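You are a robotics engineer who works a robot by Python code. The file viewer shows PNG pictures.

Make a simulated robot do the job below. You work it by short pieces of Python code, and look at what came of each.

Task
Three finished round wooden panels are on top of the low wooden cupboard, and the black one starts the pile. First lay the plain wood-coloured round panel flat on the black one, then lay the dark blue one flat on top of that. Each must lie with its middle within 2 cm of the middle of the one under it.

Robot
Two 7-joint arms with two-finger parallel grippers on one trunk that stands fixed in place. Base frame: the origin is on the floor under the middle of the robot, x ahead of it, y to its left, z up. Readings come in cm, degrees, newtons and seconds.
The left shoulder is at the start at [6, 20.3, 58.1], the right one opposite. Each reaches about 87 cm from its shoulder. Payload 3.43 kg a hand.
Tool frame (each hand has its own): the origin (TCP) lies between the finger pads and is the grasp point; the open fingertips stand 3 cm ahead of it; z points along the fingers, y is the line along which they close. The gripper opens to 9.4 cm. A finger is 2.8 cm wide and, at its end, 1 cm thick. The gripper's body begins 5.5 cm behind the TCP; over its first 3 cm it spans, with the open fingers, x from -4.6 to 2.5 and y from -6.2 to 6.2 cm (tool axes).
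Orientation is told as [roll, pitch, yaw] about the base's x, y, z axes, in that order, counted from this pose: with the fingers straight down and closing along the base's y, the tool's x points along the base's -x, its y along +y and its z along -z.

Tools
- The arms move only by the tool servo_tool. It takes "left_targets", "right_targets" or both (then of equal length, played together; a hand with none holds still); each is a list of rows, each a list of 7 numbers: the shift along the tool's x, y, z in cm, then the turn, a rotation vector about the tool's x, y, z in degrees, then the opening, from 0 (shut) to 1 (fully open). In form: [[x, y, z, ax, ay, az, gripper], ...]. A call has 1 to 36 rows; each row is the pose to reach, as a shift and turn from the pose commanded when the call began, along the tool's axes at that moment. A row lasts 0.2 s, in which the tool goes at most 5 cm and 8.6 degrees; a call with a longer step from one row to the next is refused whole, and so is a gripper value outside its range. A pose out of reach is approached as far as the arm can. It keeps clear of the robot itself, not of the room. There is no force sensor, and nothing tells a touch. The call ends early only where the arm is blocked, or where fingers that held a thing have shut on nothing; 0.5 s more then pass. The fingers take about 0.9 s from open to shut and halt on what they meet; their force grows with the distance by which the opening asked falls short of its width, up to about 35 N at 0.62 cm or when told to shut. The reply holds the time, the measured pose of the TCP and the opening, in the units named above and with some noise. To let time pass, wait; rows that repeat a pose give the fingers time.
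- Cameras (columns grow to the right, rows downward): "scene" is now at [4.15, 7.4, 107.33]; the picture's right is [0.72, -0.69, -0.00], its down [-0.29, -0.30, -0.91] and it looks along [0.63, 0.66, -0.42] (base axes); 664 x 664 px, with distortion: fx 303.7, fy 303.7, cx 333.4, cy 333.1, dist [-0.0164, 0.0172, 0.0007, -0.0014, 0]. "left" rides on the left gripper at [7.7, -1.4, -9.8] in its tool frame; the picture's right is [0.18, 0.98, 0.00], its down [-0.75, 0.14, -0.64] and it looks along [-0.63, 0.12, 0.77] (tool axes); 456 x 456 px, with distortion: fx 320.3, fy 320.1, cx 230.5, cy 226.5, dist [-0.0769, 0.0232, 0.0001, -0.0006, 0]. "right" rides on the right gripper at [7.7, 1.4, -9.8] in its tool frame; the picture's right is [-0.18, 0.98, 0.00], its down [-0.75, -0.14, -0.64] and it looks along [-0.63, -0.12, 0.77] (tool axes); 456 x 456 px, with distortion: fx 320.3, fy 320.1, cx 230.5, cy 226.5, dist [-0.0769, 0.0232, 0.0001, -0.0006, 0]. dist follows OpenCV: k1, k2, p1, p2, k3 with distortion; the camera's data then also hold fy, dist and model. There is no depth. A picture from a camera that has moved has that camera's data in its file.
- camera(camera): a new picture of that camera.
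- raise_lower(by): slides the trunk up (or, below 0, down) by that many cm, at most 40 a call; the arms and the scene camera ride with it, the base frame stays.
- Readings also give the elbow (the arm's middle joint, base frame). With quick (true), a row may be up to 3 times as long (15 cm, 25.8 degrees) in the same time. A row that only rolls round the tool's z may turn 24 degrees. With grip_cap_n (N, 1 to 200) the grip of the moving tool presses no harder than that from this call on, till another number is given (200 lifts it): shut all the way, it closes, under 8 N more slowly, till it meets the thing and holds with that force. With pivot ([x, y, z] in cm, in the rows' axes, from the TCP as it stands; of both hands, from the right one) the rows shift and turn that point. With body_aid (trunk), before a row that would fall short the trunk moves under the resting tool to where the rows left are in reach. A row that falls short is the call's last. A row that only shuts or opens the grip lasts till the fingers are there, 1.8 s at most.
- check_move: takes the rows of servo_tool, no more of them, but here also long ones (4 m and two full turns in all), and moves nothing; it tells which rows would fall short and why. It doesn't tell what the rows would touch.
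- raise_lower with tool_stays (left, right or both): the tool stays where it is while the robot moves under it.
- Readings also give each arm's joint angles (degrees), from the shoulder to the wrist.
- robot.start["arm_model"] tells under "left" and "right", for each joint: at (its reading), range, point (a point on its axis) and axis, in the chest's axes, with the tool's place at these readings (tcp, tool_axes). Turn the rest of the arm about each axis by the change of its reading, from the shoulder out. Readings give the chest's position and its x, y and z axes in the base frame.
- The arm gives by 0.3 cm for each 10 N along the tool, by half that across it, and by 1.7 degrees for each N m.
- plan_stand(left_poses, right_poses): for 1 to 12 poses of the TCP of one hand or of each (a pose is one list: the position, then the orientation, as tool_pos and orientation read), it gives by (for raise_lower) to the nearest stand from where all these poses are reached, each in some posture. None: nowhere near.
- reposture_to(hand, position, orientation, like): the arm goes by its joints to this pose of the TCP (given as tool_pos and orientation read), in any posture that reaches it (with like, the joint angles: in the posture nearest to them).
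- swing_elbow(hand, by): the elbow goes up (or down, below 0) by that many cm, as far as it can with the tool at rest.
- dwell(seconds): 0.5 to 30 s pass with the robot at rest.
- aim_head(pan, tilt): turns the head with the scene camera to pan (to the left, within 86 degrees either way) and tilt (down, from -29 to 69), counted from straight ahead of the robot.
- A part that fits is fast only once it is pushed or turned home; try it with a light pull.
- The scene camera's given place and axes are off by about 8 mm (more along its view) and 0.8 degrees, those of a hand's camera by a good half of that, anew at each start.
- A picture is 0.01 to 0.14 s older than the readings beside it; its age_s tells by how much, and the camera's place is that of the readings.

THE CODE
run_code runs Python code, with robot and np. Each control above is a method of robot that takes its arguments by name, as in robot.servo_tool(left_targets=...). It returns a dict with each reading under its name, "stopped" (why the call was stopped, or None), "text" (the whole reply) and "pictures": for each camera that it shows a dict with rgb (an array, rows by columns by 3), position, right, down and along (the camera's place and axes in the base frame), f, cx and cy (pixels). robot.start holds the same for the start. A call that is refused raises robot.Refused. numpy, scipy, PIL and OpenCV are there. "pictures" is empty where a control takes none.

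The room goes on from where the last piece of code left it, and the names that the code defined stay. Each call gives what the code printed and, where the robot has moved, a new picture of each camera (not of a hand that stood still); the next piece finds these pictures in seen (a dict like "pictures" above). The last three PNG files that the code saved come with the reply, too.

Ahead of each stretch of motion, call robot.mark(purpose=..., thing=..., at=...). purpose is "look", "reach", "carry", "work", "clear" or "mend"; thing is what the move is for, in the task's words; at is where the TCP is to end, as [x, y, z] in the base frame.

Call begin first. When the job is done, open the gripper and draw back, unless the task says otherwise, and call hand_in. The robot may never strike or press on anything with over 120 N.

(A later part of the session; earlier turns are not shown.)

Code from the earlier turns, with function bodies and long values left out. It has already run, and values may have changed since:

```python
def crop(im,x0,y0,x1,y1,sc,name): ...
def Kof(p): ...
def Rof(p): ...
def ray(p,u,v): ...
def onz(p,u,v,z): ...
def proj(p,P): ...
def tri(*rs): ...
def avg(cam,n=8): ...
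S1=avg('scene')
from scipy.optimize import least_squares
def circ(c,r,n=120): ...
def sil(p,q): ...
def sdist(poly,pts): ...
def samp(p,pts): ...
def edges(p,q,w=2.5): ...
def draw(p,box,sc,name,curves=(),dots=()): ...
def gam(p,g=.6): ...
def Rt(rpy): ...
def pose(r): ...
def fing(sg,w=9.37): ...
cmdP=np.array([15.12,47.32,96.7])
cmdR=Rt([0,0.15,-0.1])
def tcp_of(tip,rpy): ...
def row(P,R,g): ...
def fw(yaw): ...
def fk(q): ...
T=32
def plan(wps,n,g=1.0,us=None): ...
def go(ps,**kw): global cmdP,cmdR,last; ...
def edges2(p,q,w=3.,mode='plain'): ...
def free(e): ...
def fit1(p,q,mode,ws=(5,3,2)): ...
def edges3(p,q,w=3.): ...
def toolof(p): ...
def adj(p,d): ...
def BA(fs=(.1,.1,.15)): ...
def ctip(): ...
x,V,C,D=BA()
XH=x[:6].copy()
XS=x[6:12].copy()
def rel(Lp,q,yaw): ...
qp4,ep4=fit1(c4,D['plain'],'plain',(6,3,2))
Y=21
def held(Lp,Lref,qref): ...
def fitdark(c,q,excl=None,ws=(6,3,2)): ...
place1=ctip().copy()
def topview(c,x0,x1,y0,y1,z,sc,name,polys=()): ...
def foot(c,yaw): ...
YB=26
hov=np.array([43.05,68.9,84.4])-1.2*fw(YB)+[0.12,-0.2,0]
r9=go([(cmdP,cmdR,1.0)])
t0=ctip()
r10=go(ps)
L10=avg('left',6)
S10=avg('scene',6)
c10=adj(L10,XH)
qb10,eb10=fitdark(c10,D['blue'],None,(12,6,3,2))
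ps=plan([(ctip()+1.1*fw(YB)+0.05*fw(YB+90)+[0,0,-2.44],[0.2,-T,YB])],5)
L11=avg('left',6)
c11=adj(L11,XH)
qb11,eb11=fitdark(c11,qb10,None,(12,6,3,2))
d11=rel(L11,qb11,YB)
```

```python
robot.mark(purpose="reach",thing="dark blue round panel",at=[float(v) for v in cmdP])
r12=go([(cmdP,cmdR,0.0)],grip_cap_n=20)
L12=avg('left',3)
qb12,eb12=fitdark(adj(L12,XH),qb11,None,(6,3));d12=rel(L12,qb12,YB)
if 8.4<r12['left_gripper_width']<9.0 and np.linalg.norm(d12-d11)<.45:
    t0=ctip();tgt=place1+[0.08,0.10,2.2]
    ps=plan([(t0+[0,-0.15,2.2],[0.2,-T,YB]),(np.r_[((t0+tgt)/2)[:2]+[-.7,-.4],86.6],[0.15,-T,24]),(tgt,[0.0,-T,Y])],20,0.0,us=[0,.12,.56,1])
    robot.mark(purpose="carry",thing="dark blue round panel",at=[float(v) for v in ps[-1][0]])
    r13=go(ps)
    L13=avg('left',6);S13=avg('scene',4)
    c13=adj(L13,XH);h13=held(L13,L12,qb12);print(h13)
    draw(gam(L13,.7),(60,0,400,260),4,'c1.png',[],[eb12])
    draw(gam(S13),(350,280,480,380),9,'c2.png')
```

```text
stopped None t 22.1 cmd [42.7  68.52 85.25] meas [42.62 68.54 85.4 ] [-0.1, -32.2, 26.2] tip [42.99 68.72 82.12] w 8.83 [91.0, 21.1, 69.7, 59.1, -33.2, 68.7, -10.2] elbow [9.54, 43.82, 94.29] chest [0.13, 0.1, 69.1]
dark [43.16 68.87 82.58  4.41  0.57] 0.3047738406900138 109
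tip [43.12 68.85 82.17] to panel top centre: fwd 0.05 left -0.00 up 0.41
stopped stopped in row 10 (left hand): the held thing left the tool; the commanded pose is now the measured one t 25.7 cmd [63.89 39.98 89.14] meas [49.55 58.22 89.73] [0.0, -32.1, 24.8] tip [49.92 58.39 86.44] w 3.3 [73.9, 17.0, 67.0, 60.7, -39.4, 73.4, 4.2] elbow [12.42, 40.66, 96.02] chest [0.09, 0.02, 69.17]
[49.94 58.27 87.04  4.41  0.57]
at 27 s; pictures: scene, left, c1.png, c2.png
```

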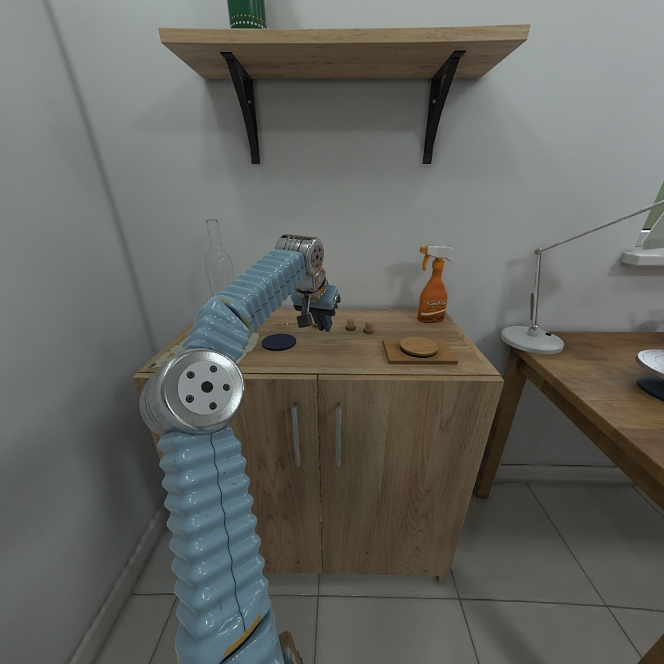

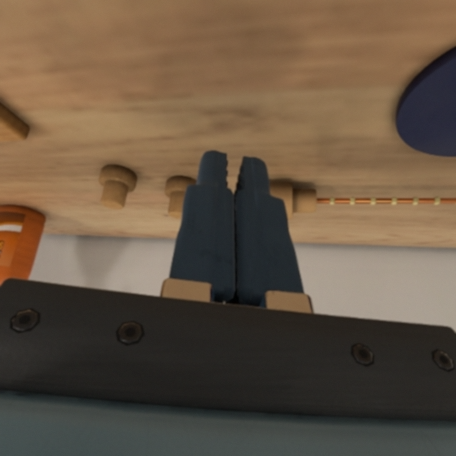

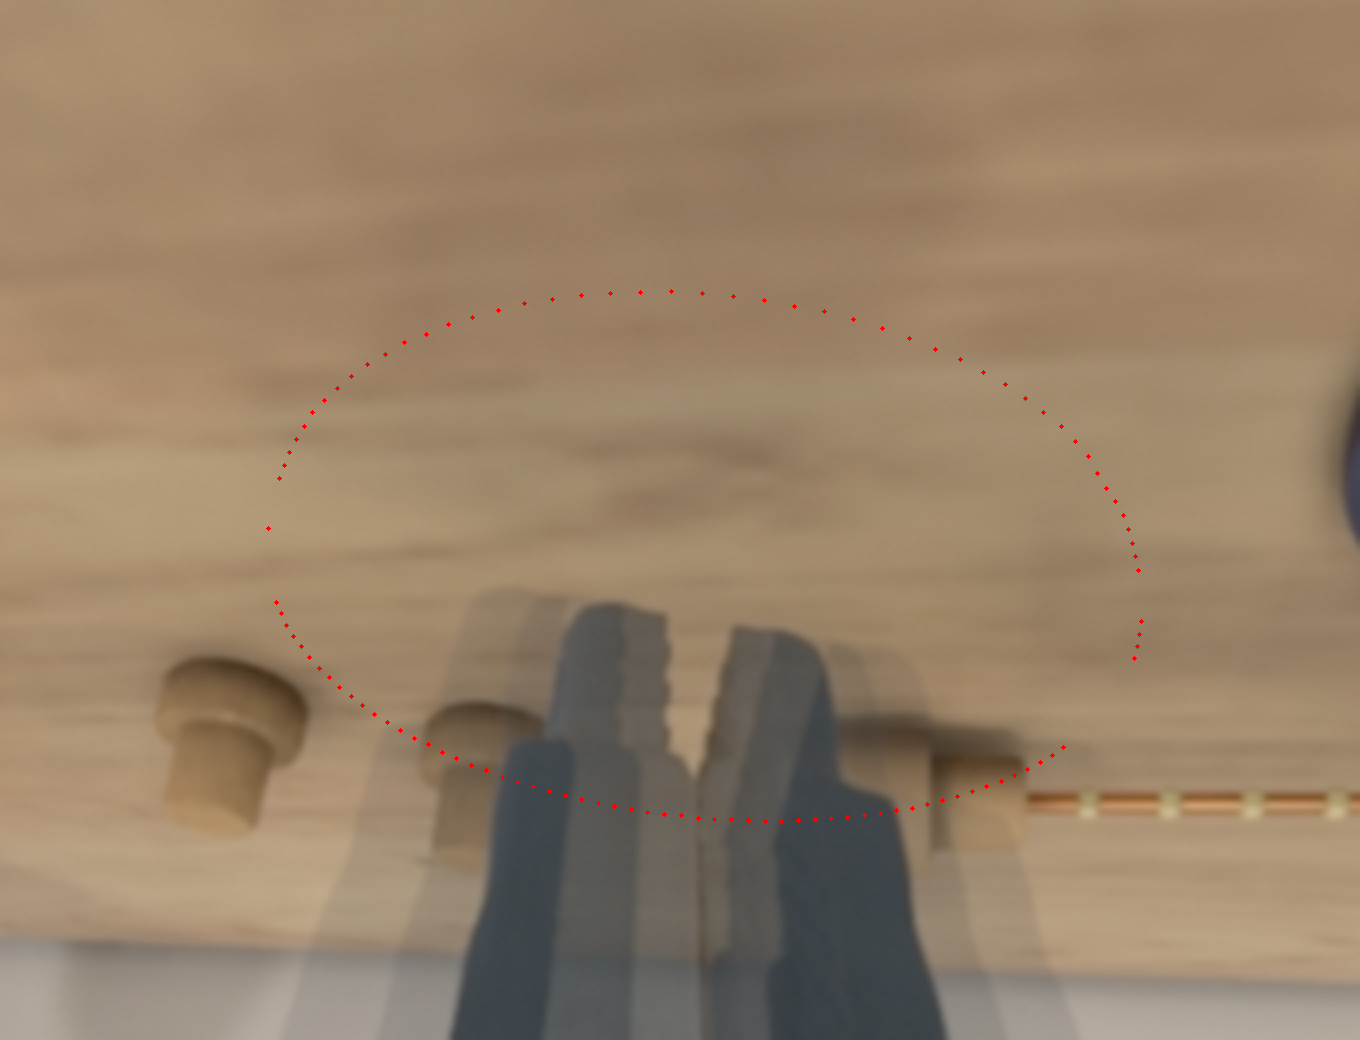

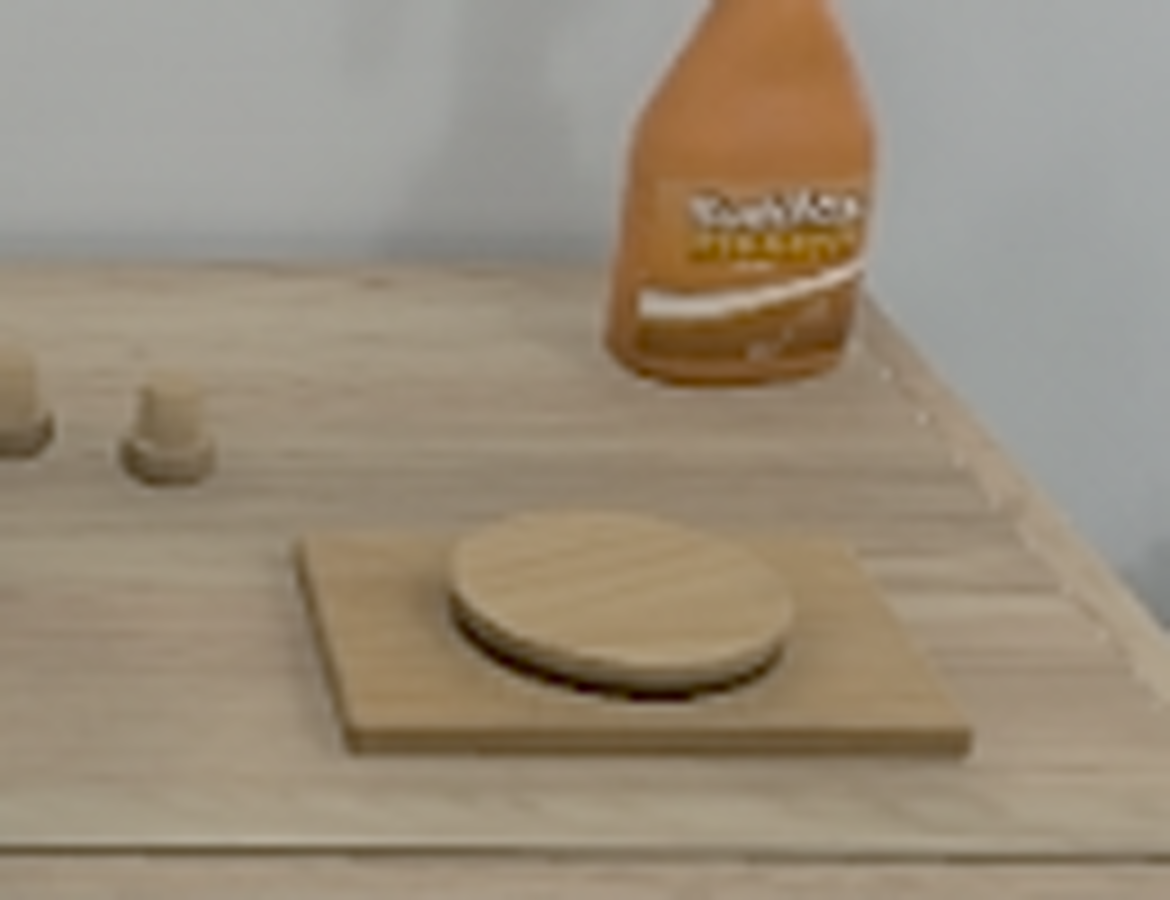

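```python
robot.mark(purpose="mend",thing="dark blue round panel",at=r13['left_tool_pos'])
r14=robot.dwell(seconds=0.5);print(r14['text'])
cmdP,cmdR=pose(r13)
L14=avg('left',6);S14=avg('scene',6)
draw(gam(L14,.6),(175,135,295,235),10,'c1.png')
P,R=pose(r10)
draw(gam(S10,.6),(235,285,325,360),14,'c2.png',[proj(adj(S10,XS),P+fing(sg)@R.T) for sg in (-1,1)])
draw(gam(L12,.6),(60,60,400,260),4,'c3.png')
```

```text
time: 27.1
left_tool_pos: [49.52, 58.19, 89.7]
left_orientation: [0.1, -32.1, 24.8]
left_gripper_width: 0.02
left_joint angles: [74.0, 16.9, 66.8, 61.0, -39.3, 73.3, 4.1]
left_elbow: [12.08, 40.68, 96.16]
right_tool_pos: [42.44, -20.26, 96.81]
right_orientation: [0.0, 0.1, -0.1]
right_gripper_width: 9.39
right_joint angles: [-8.0, 12.4, 22.3, 61.7, -24.3, 115.3, 21.4]
right_elbow: [16.39, -28.8, 101.07]
trunk travel left (down, up): [-24.7, 0.3]
chest position: [0.09, 0.01, 69.17]
chest axes: [[1.0, 0.0, -0.0018], [0.0, 1.0, -0.0009], [0.0018, 0.0009, 1.0]]
head pan, tilt: [46.4, 24.8]
at 27 s; pictures: scene, left, c1.png, c2.png, c3.png
```

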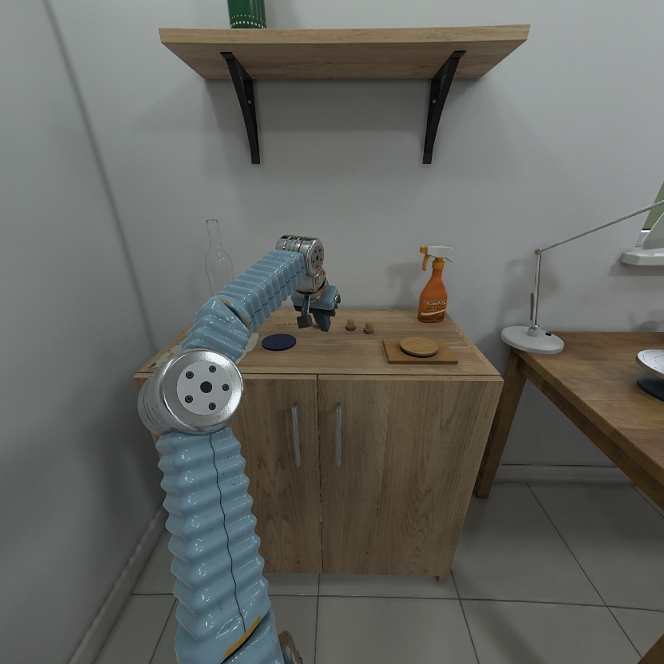

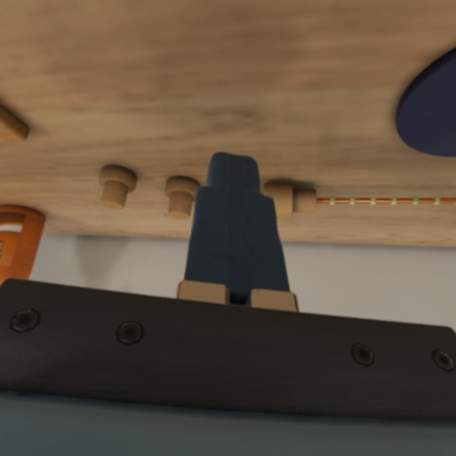

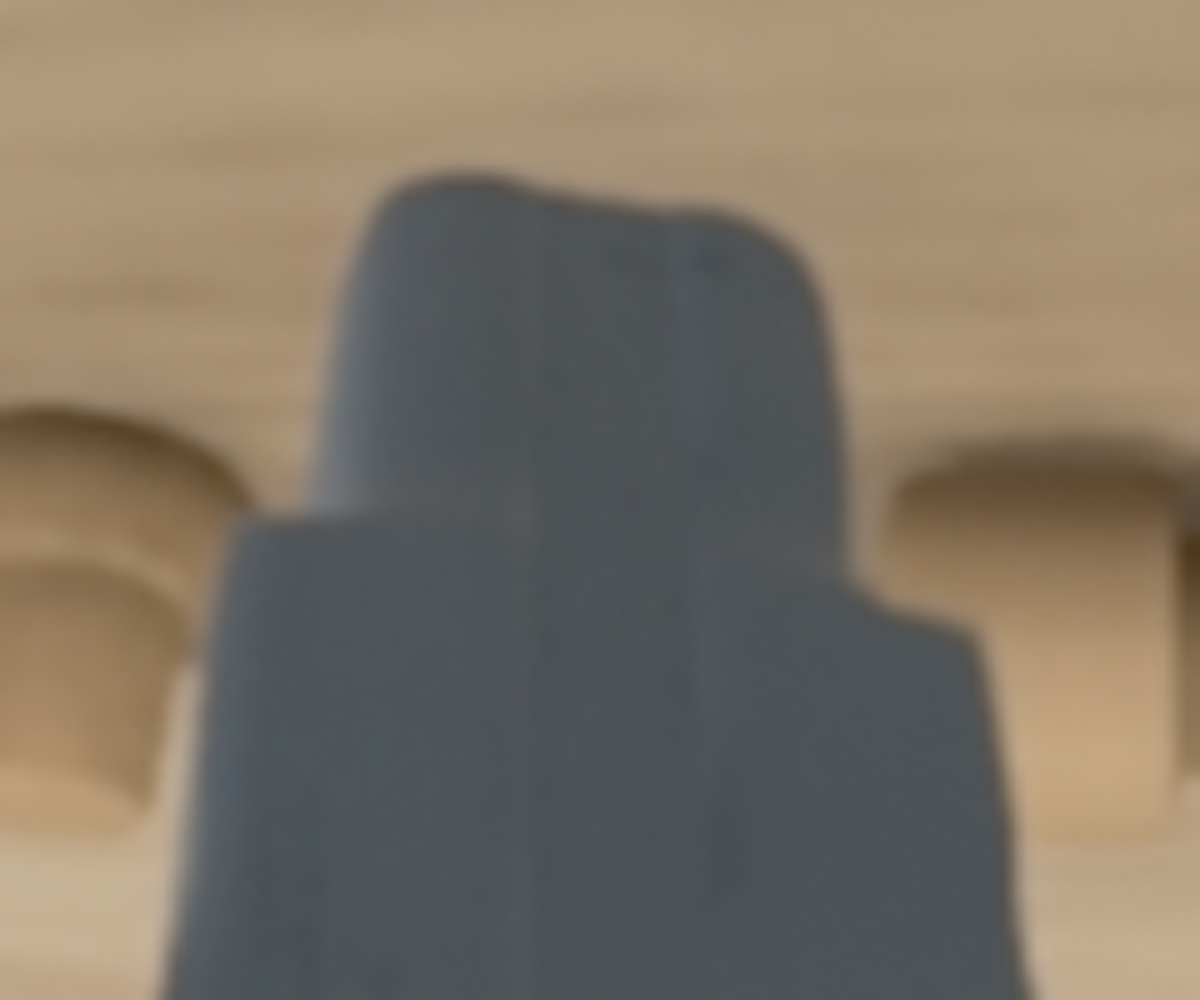

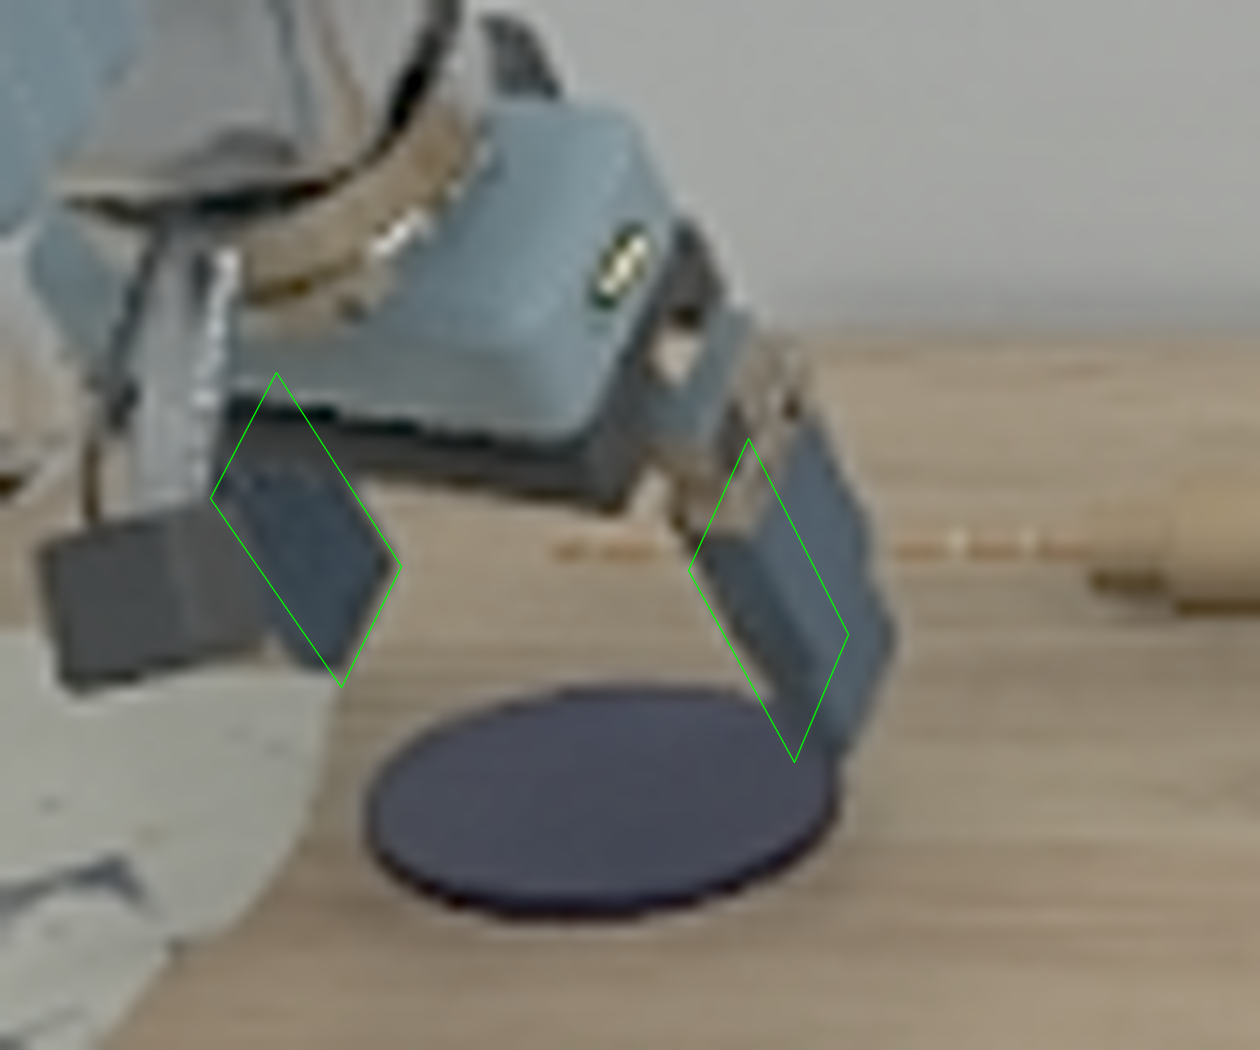

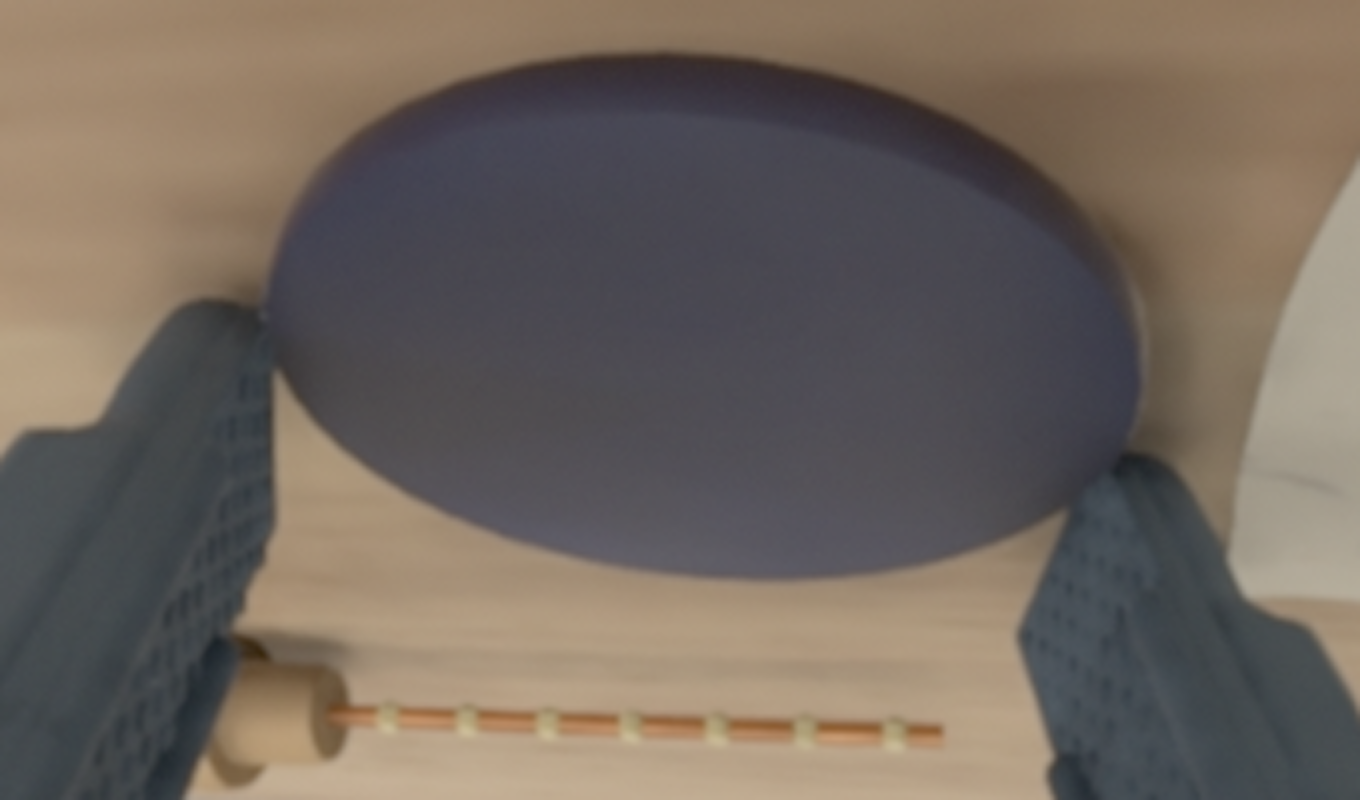

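```python
def fitxy(c,q):
    q=np.array(q,float)
    for w in (3,1.8,1.5):
        e=edges(c,q,w)[0]
        res=least_squares(lambda x:sdist(sil(c,np.r_[x,q[2:]]),e),q[:2],loss='soft_l1',f_scale=.2);q[:2]=res.x
    return q
a=fitxy(adj(S1,XS),D['blue']);b=fitxy(adj(S14,XS),D['blue']);print(a,b,b-a)
qb14,_=fitdark(adj(L14,XH),b,None,(8,4,2))
bc=np.array([43.1,68.85])+(b-a)[:2]
hov=np.r_[bc,84.0]-1.0*fw(YB)+[0.1,-0.1,0]
t0=ctip()
ps=plan([(np.r_[(0.25*t0+0.75*hov)[:2],85.8],[0.1,-T,YB]),(hov,[0.25,-T,YB])],10,1.0)
robot.mark(purpose="mend",thing="dark blue round panel",at=[float(v) for v in ps[-1][0]])
r15=go(ps)
L15=avg('left',6);c15=adj(L15,XH)
qb15,eb15=fitdark(c15,b,None,(12,6,3,2));d15=rel(L15,qb15,YB)
draw(gam(L15,.6),(100,30,400,220),5,'c1.png')
```

```text
[43.03 68.87 82.48  4.41  0.57] [43.13 68.58 82.48  4.41  0.57] [ 0.1  -0.29  0.    0.    0.  ]
dark [43.07 68.62 82.73  4.41  0.57] 0.14059293390644778 45
stopped None t 29.6 cmd [42.05 67.83 87.29] meas [41.79 67.79 87.34] [-0.1, -31.6, 26.2] tip [42.13 67.95 84.05] w 9.39 [90.4, 18.4, 67.4, 57.4, -29.6, 71.4, -11.7] elbow [9.49, 42.75, 95.22] chest [0.08, 0.03, 69.17]
dark [43.19 68.72 82.53  4.41  0.57] 0.18545028602853894 122
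tip [42.3  67.95 84.13] to panel top centre: fwd 1.14 left 0.30 up -1.60
at 30 s; pictures: scene, left, c1.png
```

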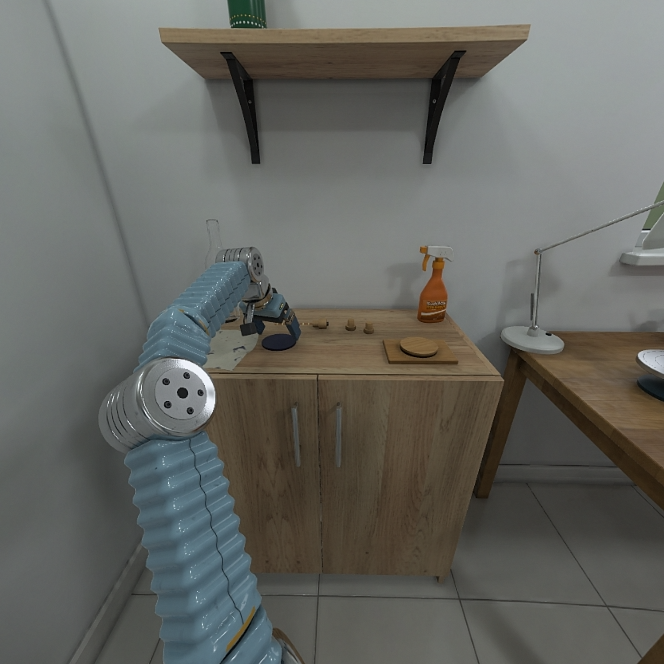

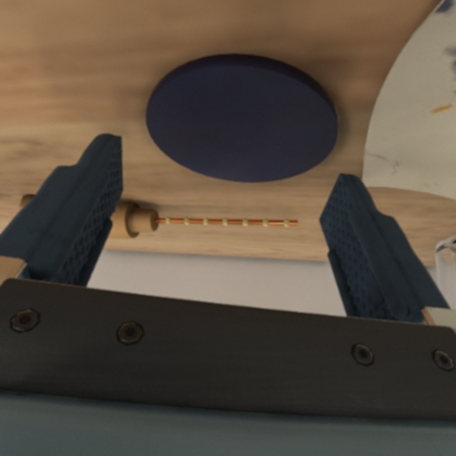

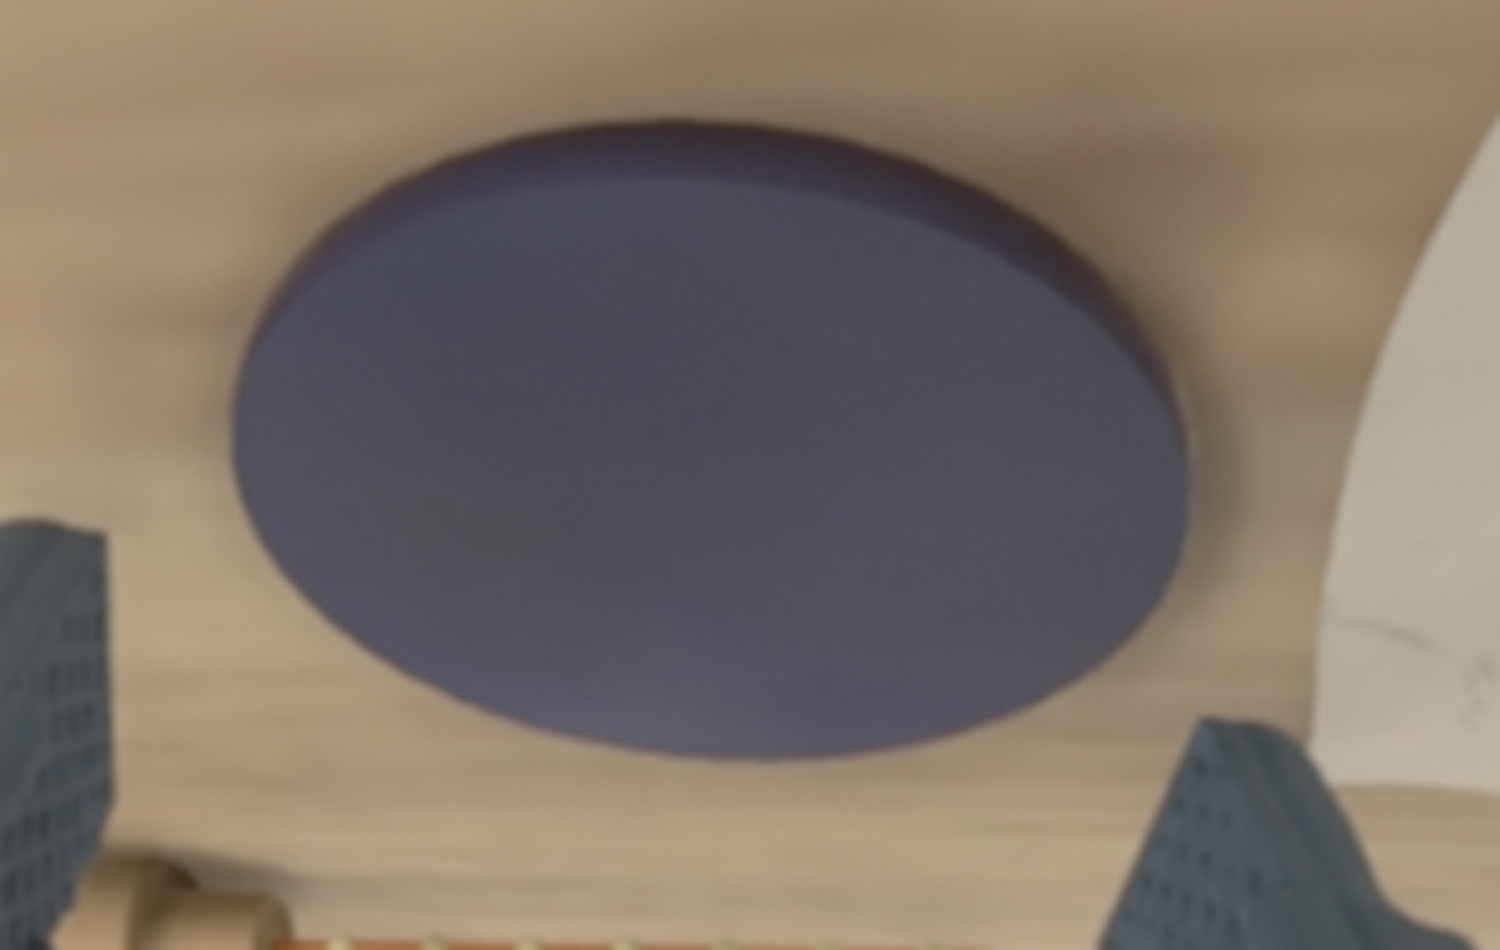

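```python
t0=ctip()
ps=plan([(t0+0.55*fw(YB)+0.27*fw(YB+90)+[0,0,-1.15],[0.25,-T,YB]),(t0+0.85*fw(YB)+0.30*fw(YB+90)+[0,0,-2.32],[0.25,-T,YB])],6)
robot.mark(purpose="mend",thing="dark blue round panel",at=[float(v) for v in ps[-1][0]])
r16=go(ps)
L16=avg('left',6);S16=avg('scene',4)
c16=adj(L16,XH)
qb16,eb16=fitdark(c16,qb15,None,(12,6,3,2));d16=rel(L16,qb16,YB)
draw(gam(L16,.6),(60,60,400,260),4,'c1.png',[],[eb11])
draw(gam(S16,.6),(235,290,325,365),14,'c2.png')
```

```text
stopped None t 31.0 cmd [42.68 68.47 84.97] meas [42.5  68.42 85.3 ] [0.0, -31.9, 26.1] tip [42.86 68.59 82.01] w 9.37 [90.6, 20.6, 68.4, 59.3, -32.2, 68.7, -10.5] elbow [9.35, 43.68, 94.38] chest [0.06, 0.01, 69.17]
dark [43.3  68.6  82.63  4.41  0.57] 0.2595607223731276 107
tip [43.11 68.57 82.15] to panel top centre: fwd 0.18 left -0.06 up 0.48
at 31 s; pictures: scene, left, c1.png, c2.png
```

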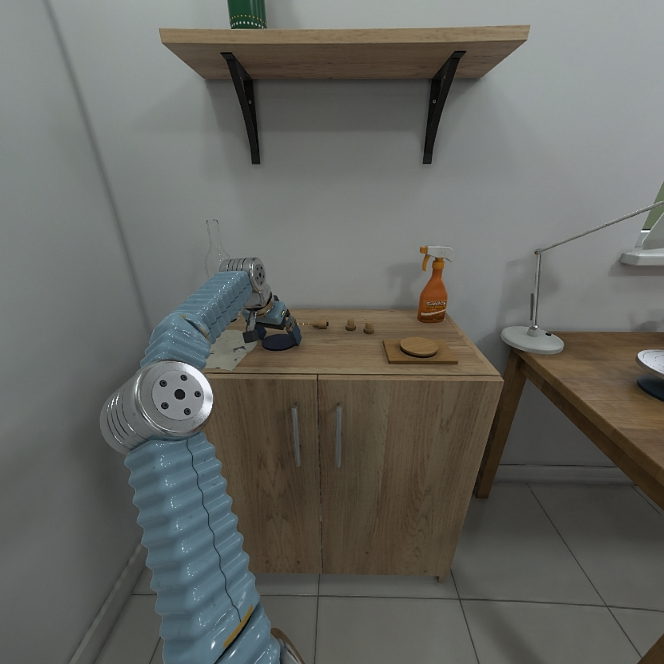

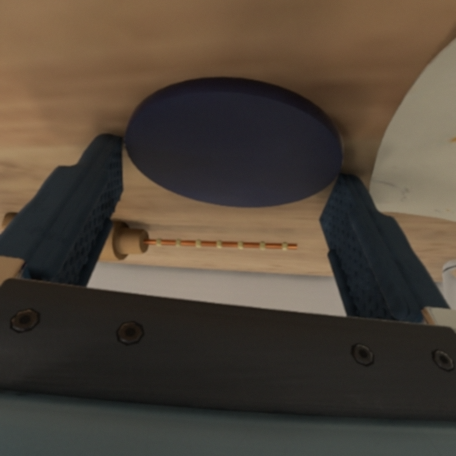

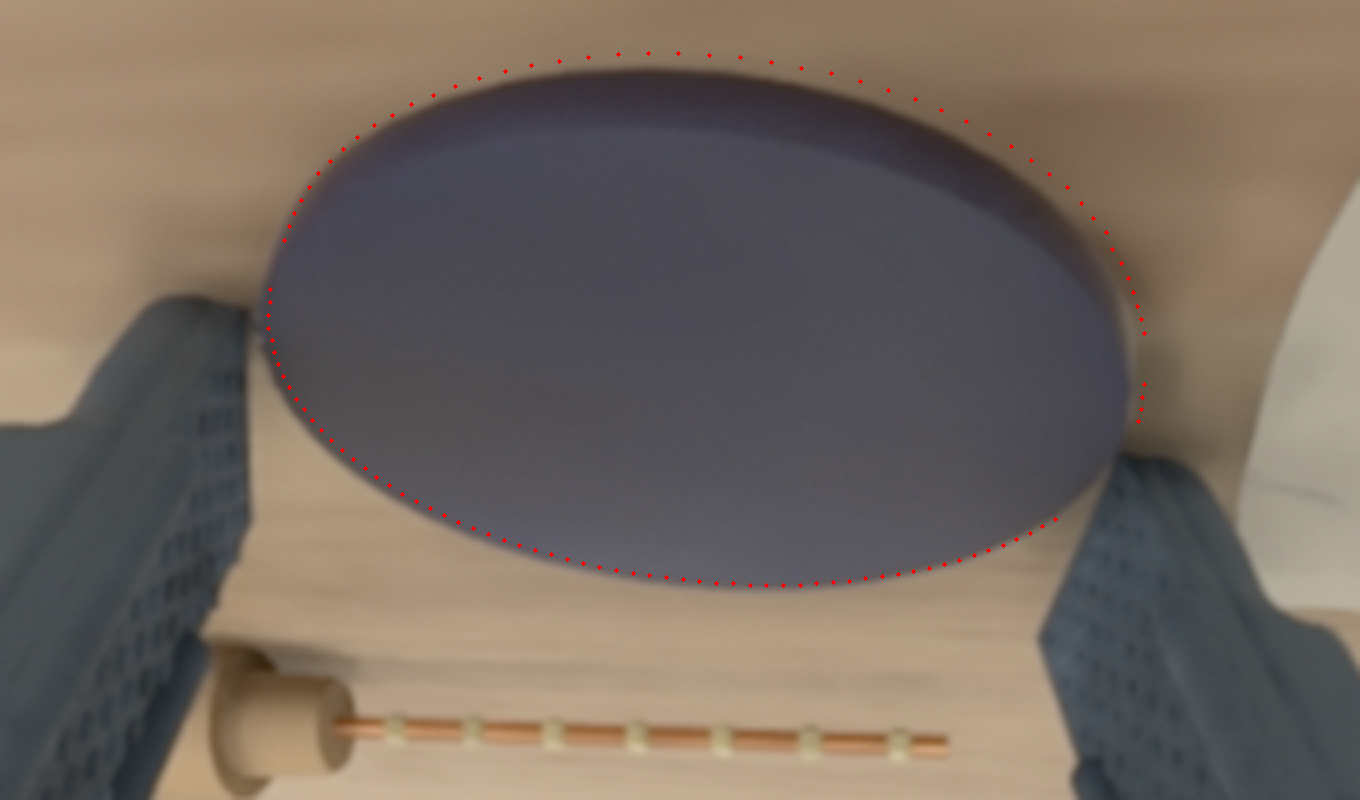

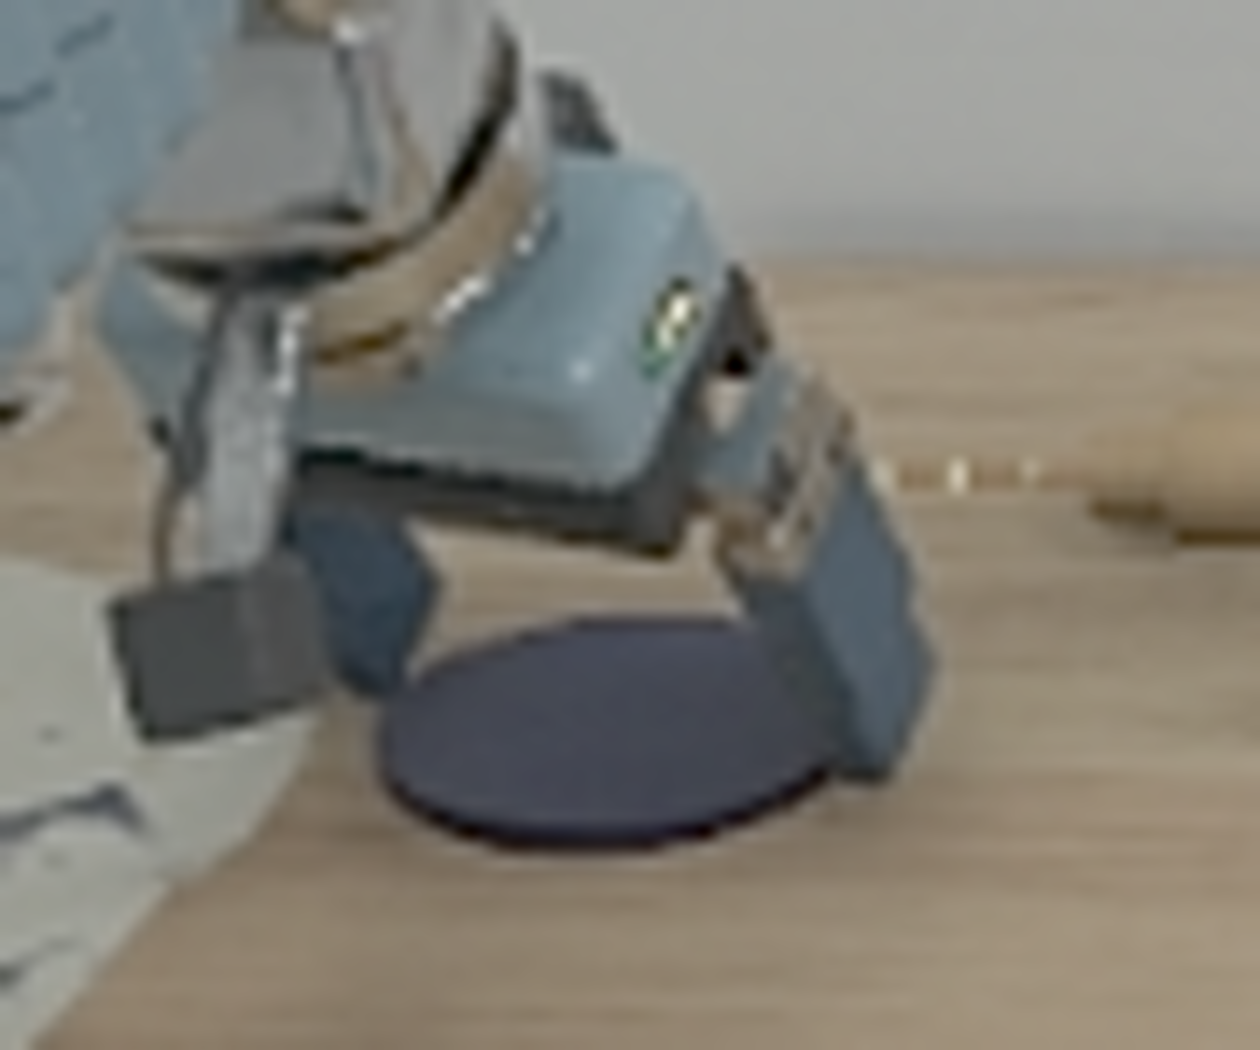

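```python
robot.mark(purpose="mend",thing="dark blue round panel",at=[float(v) for v in cmdP])
r17=go([(cmdP,cmdR,0.0)]*2,grip_cap_n=20)
L17=avg('left',6)
qb17,eb17=fitdark(adj(L17,XH),qb16,None,(6,3,2));d17=rel(L17,qb17,YB)
draw(gam(L17,.6),(60,60,400,260),4,'c1.png',[],[eb12])
```

```text
stopped None t 32.2 cmd [42.68 68.47 84.97] meas [42.52 68.38 85.3 ] [-0.1, -32.1, 26.2] tip [42.89 68.56 82.01] w 8.81 [90.8, 20.4, 68.4, 59.6, -32.0, 68.5, -10.5] elbow [9.14, 43.51, 94.27] chest [0.07, -0.0, 69.16]
dark [43.25 68.62 82.63  4.41  0.57] 0.2573638218194188 111
tip [43.07 68.55 82.15] to panel top centre: fwd 0.19 left -0.01 up 0.48
at 32 s; pictures: scene, left, c1.png
```

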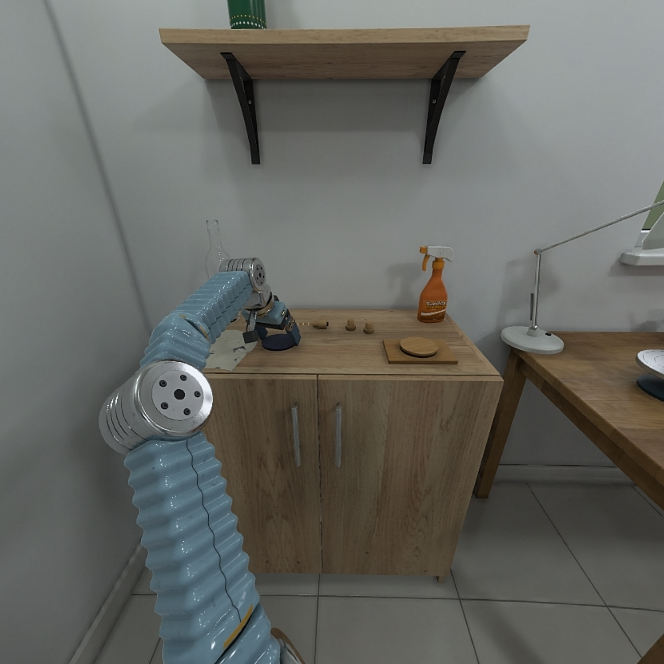

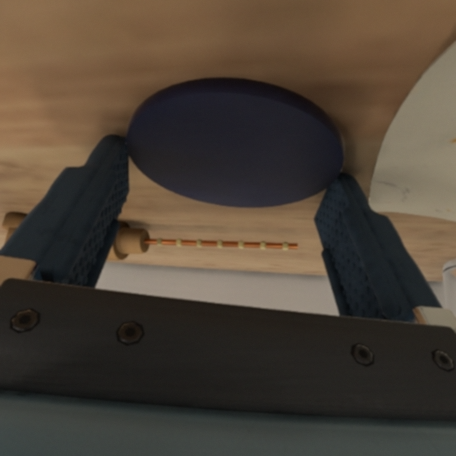

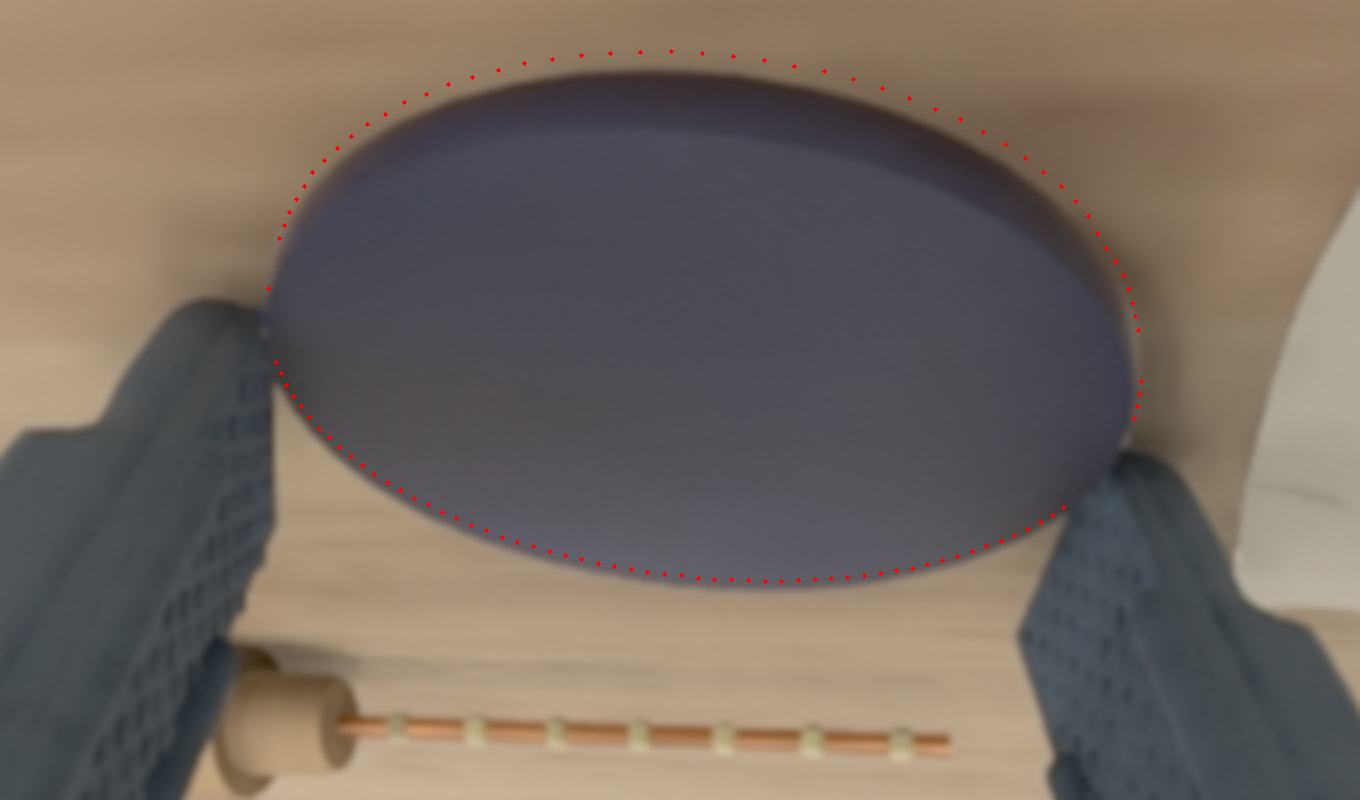

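```python
gb_tip=ctip().copy()
ps=plan([(gb_tip+[0,0,1.4],[0.25,-T,YB])],5,0.0)
robot.mark(purpose="carry",thing="dark blue round panel",at=[float(v) for v in ps[-1][0]])
r18=go(ps)
L18=avg('left',6)
qb18,eb18=fitdark(adj(L18,XH),held(L18,L17,qb17),None,(6,3,2));d18=rel(L18,qb18,YB)
draw(gam(L18,.6),(60,60,400,260),4,'c1.png',[],[eb17])
```

```text
stopped None t 33.5 cmd [42.68 68.47 86.37] meas [42.56 68.25 86.37] [0.3, -31.8, 26.1] tip [42.9  68.44 83.08] w 8.84 [88.8, 20.5, 67.8, 56.7, -32.6, 71.0, -10.8] elbow [9.52, 43.5, 94.42] chest [0.08, 0.03, 69.16]
dark [43.22 68.62 83.58  4.41  0.57] 0.381361281760785 109
tip [43.   68.53 83.13] to panel top centre: fwd 0.24 left -0.01 up 0.45
at 33 s; pictures: scene, left, c1.png
```

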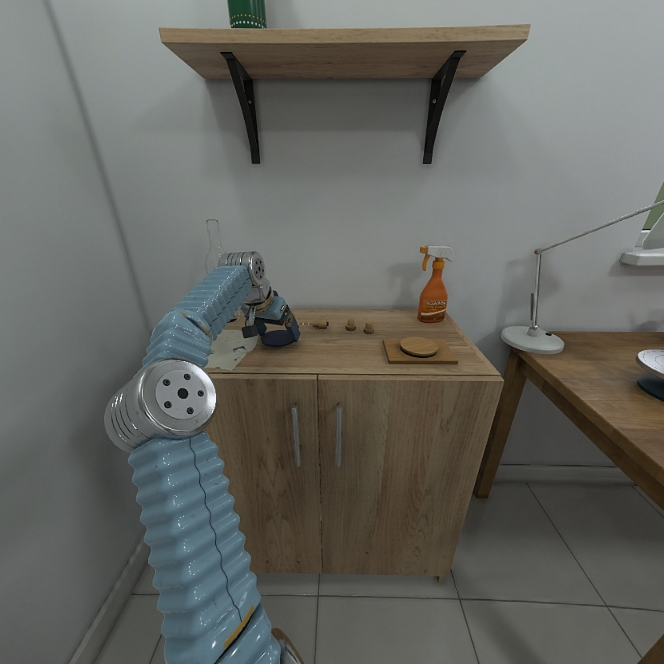

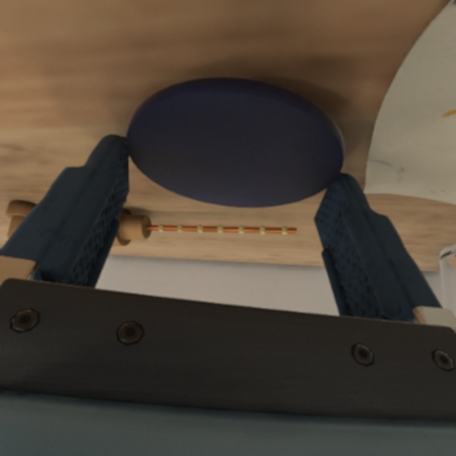

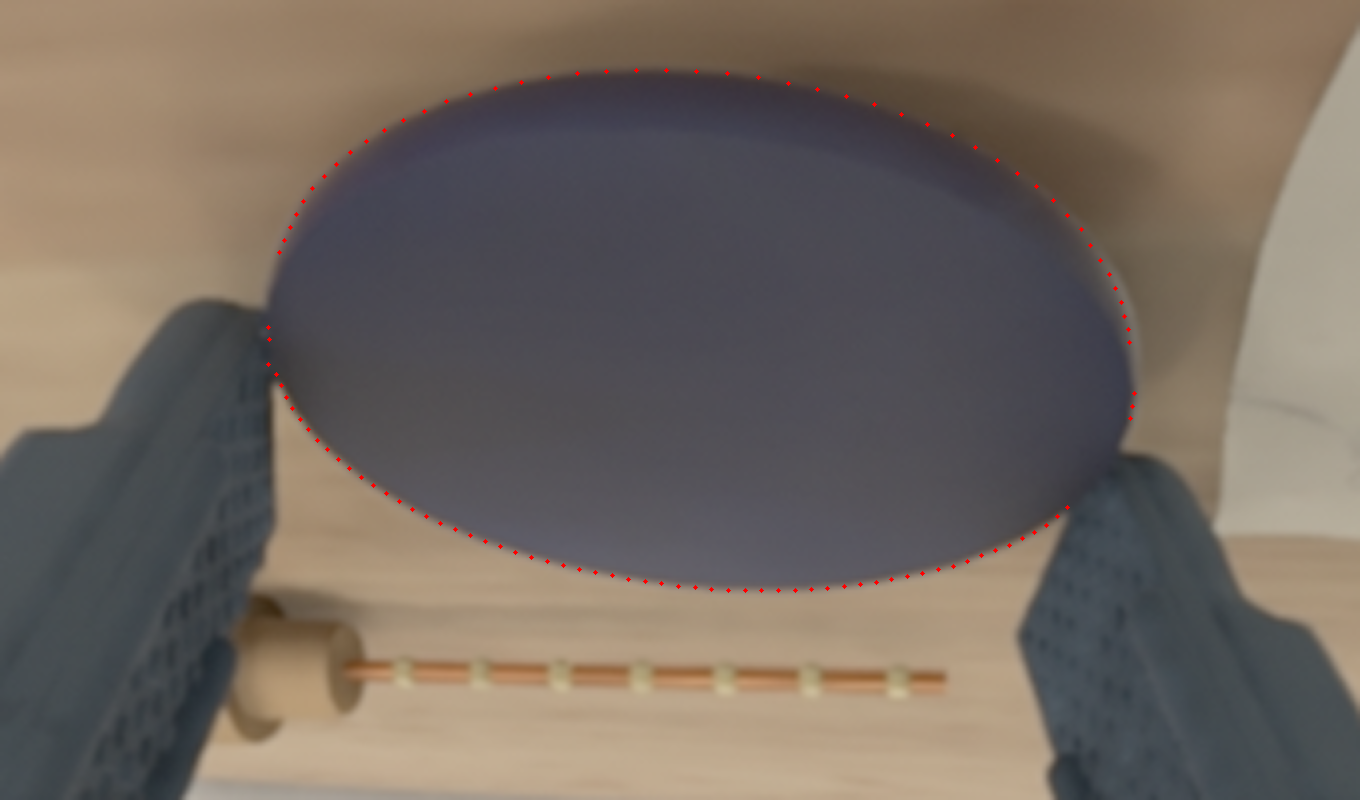

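```python
t0=ctip();tgt=place1+[0.10,0.15,2.1]
ps=plan([(np.r_[((t0+tgt)/2)[:2]+[-.7,-.4],85.7],[0.2,-T,24]),(tgt,[0.1,-T,Y])],21,0.0)
robot.mark(purpose="carry",thing="dark blue round panel",at=[float(v) for v in ps[-1][0]])
r19=go(ps)
L19=avg('left',6);S19=avg('scene',4)
c19=adj(L19,XH);h19=held(L19,L17,qb17);print(h19)
draw(gam(L19,.7),(60,0,400,260),4,'c1.png',[],[eb17])
draw(gam(S19),(350,280,480,380),9,'c2.png')
```

```text
stopped None t 37.9 cmd [63.92 40.02 89.04] meas [63.83 39.87 89.18] [0.0, -31.8, 21.4] tip [64.19 40.01 85.89] w 8.84 [29.2, 31.1, 54.7, 52.1, -61.4, 81.6, 26.1] elbow [24.67, 36.4, 93.51] chest [0.13, -0.01, 69.19]
[64.37 40.11 86.45  4.41  0.57]
at 38 s; pictures: scene, left, c1.png, c2.png
```

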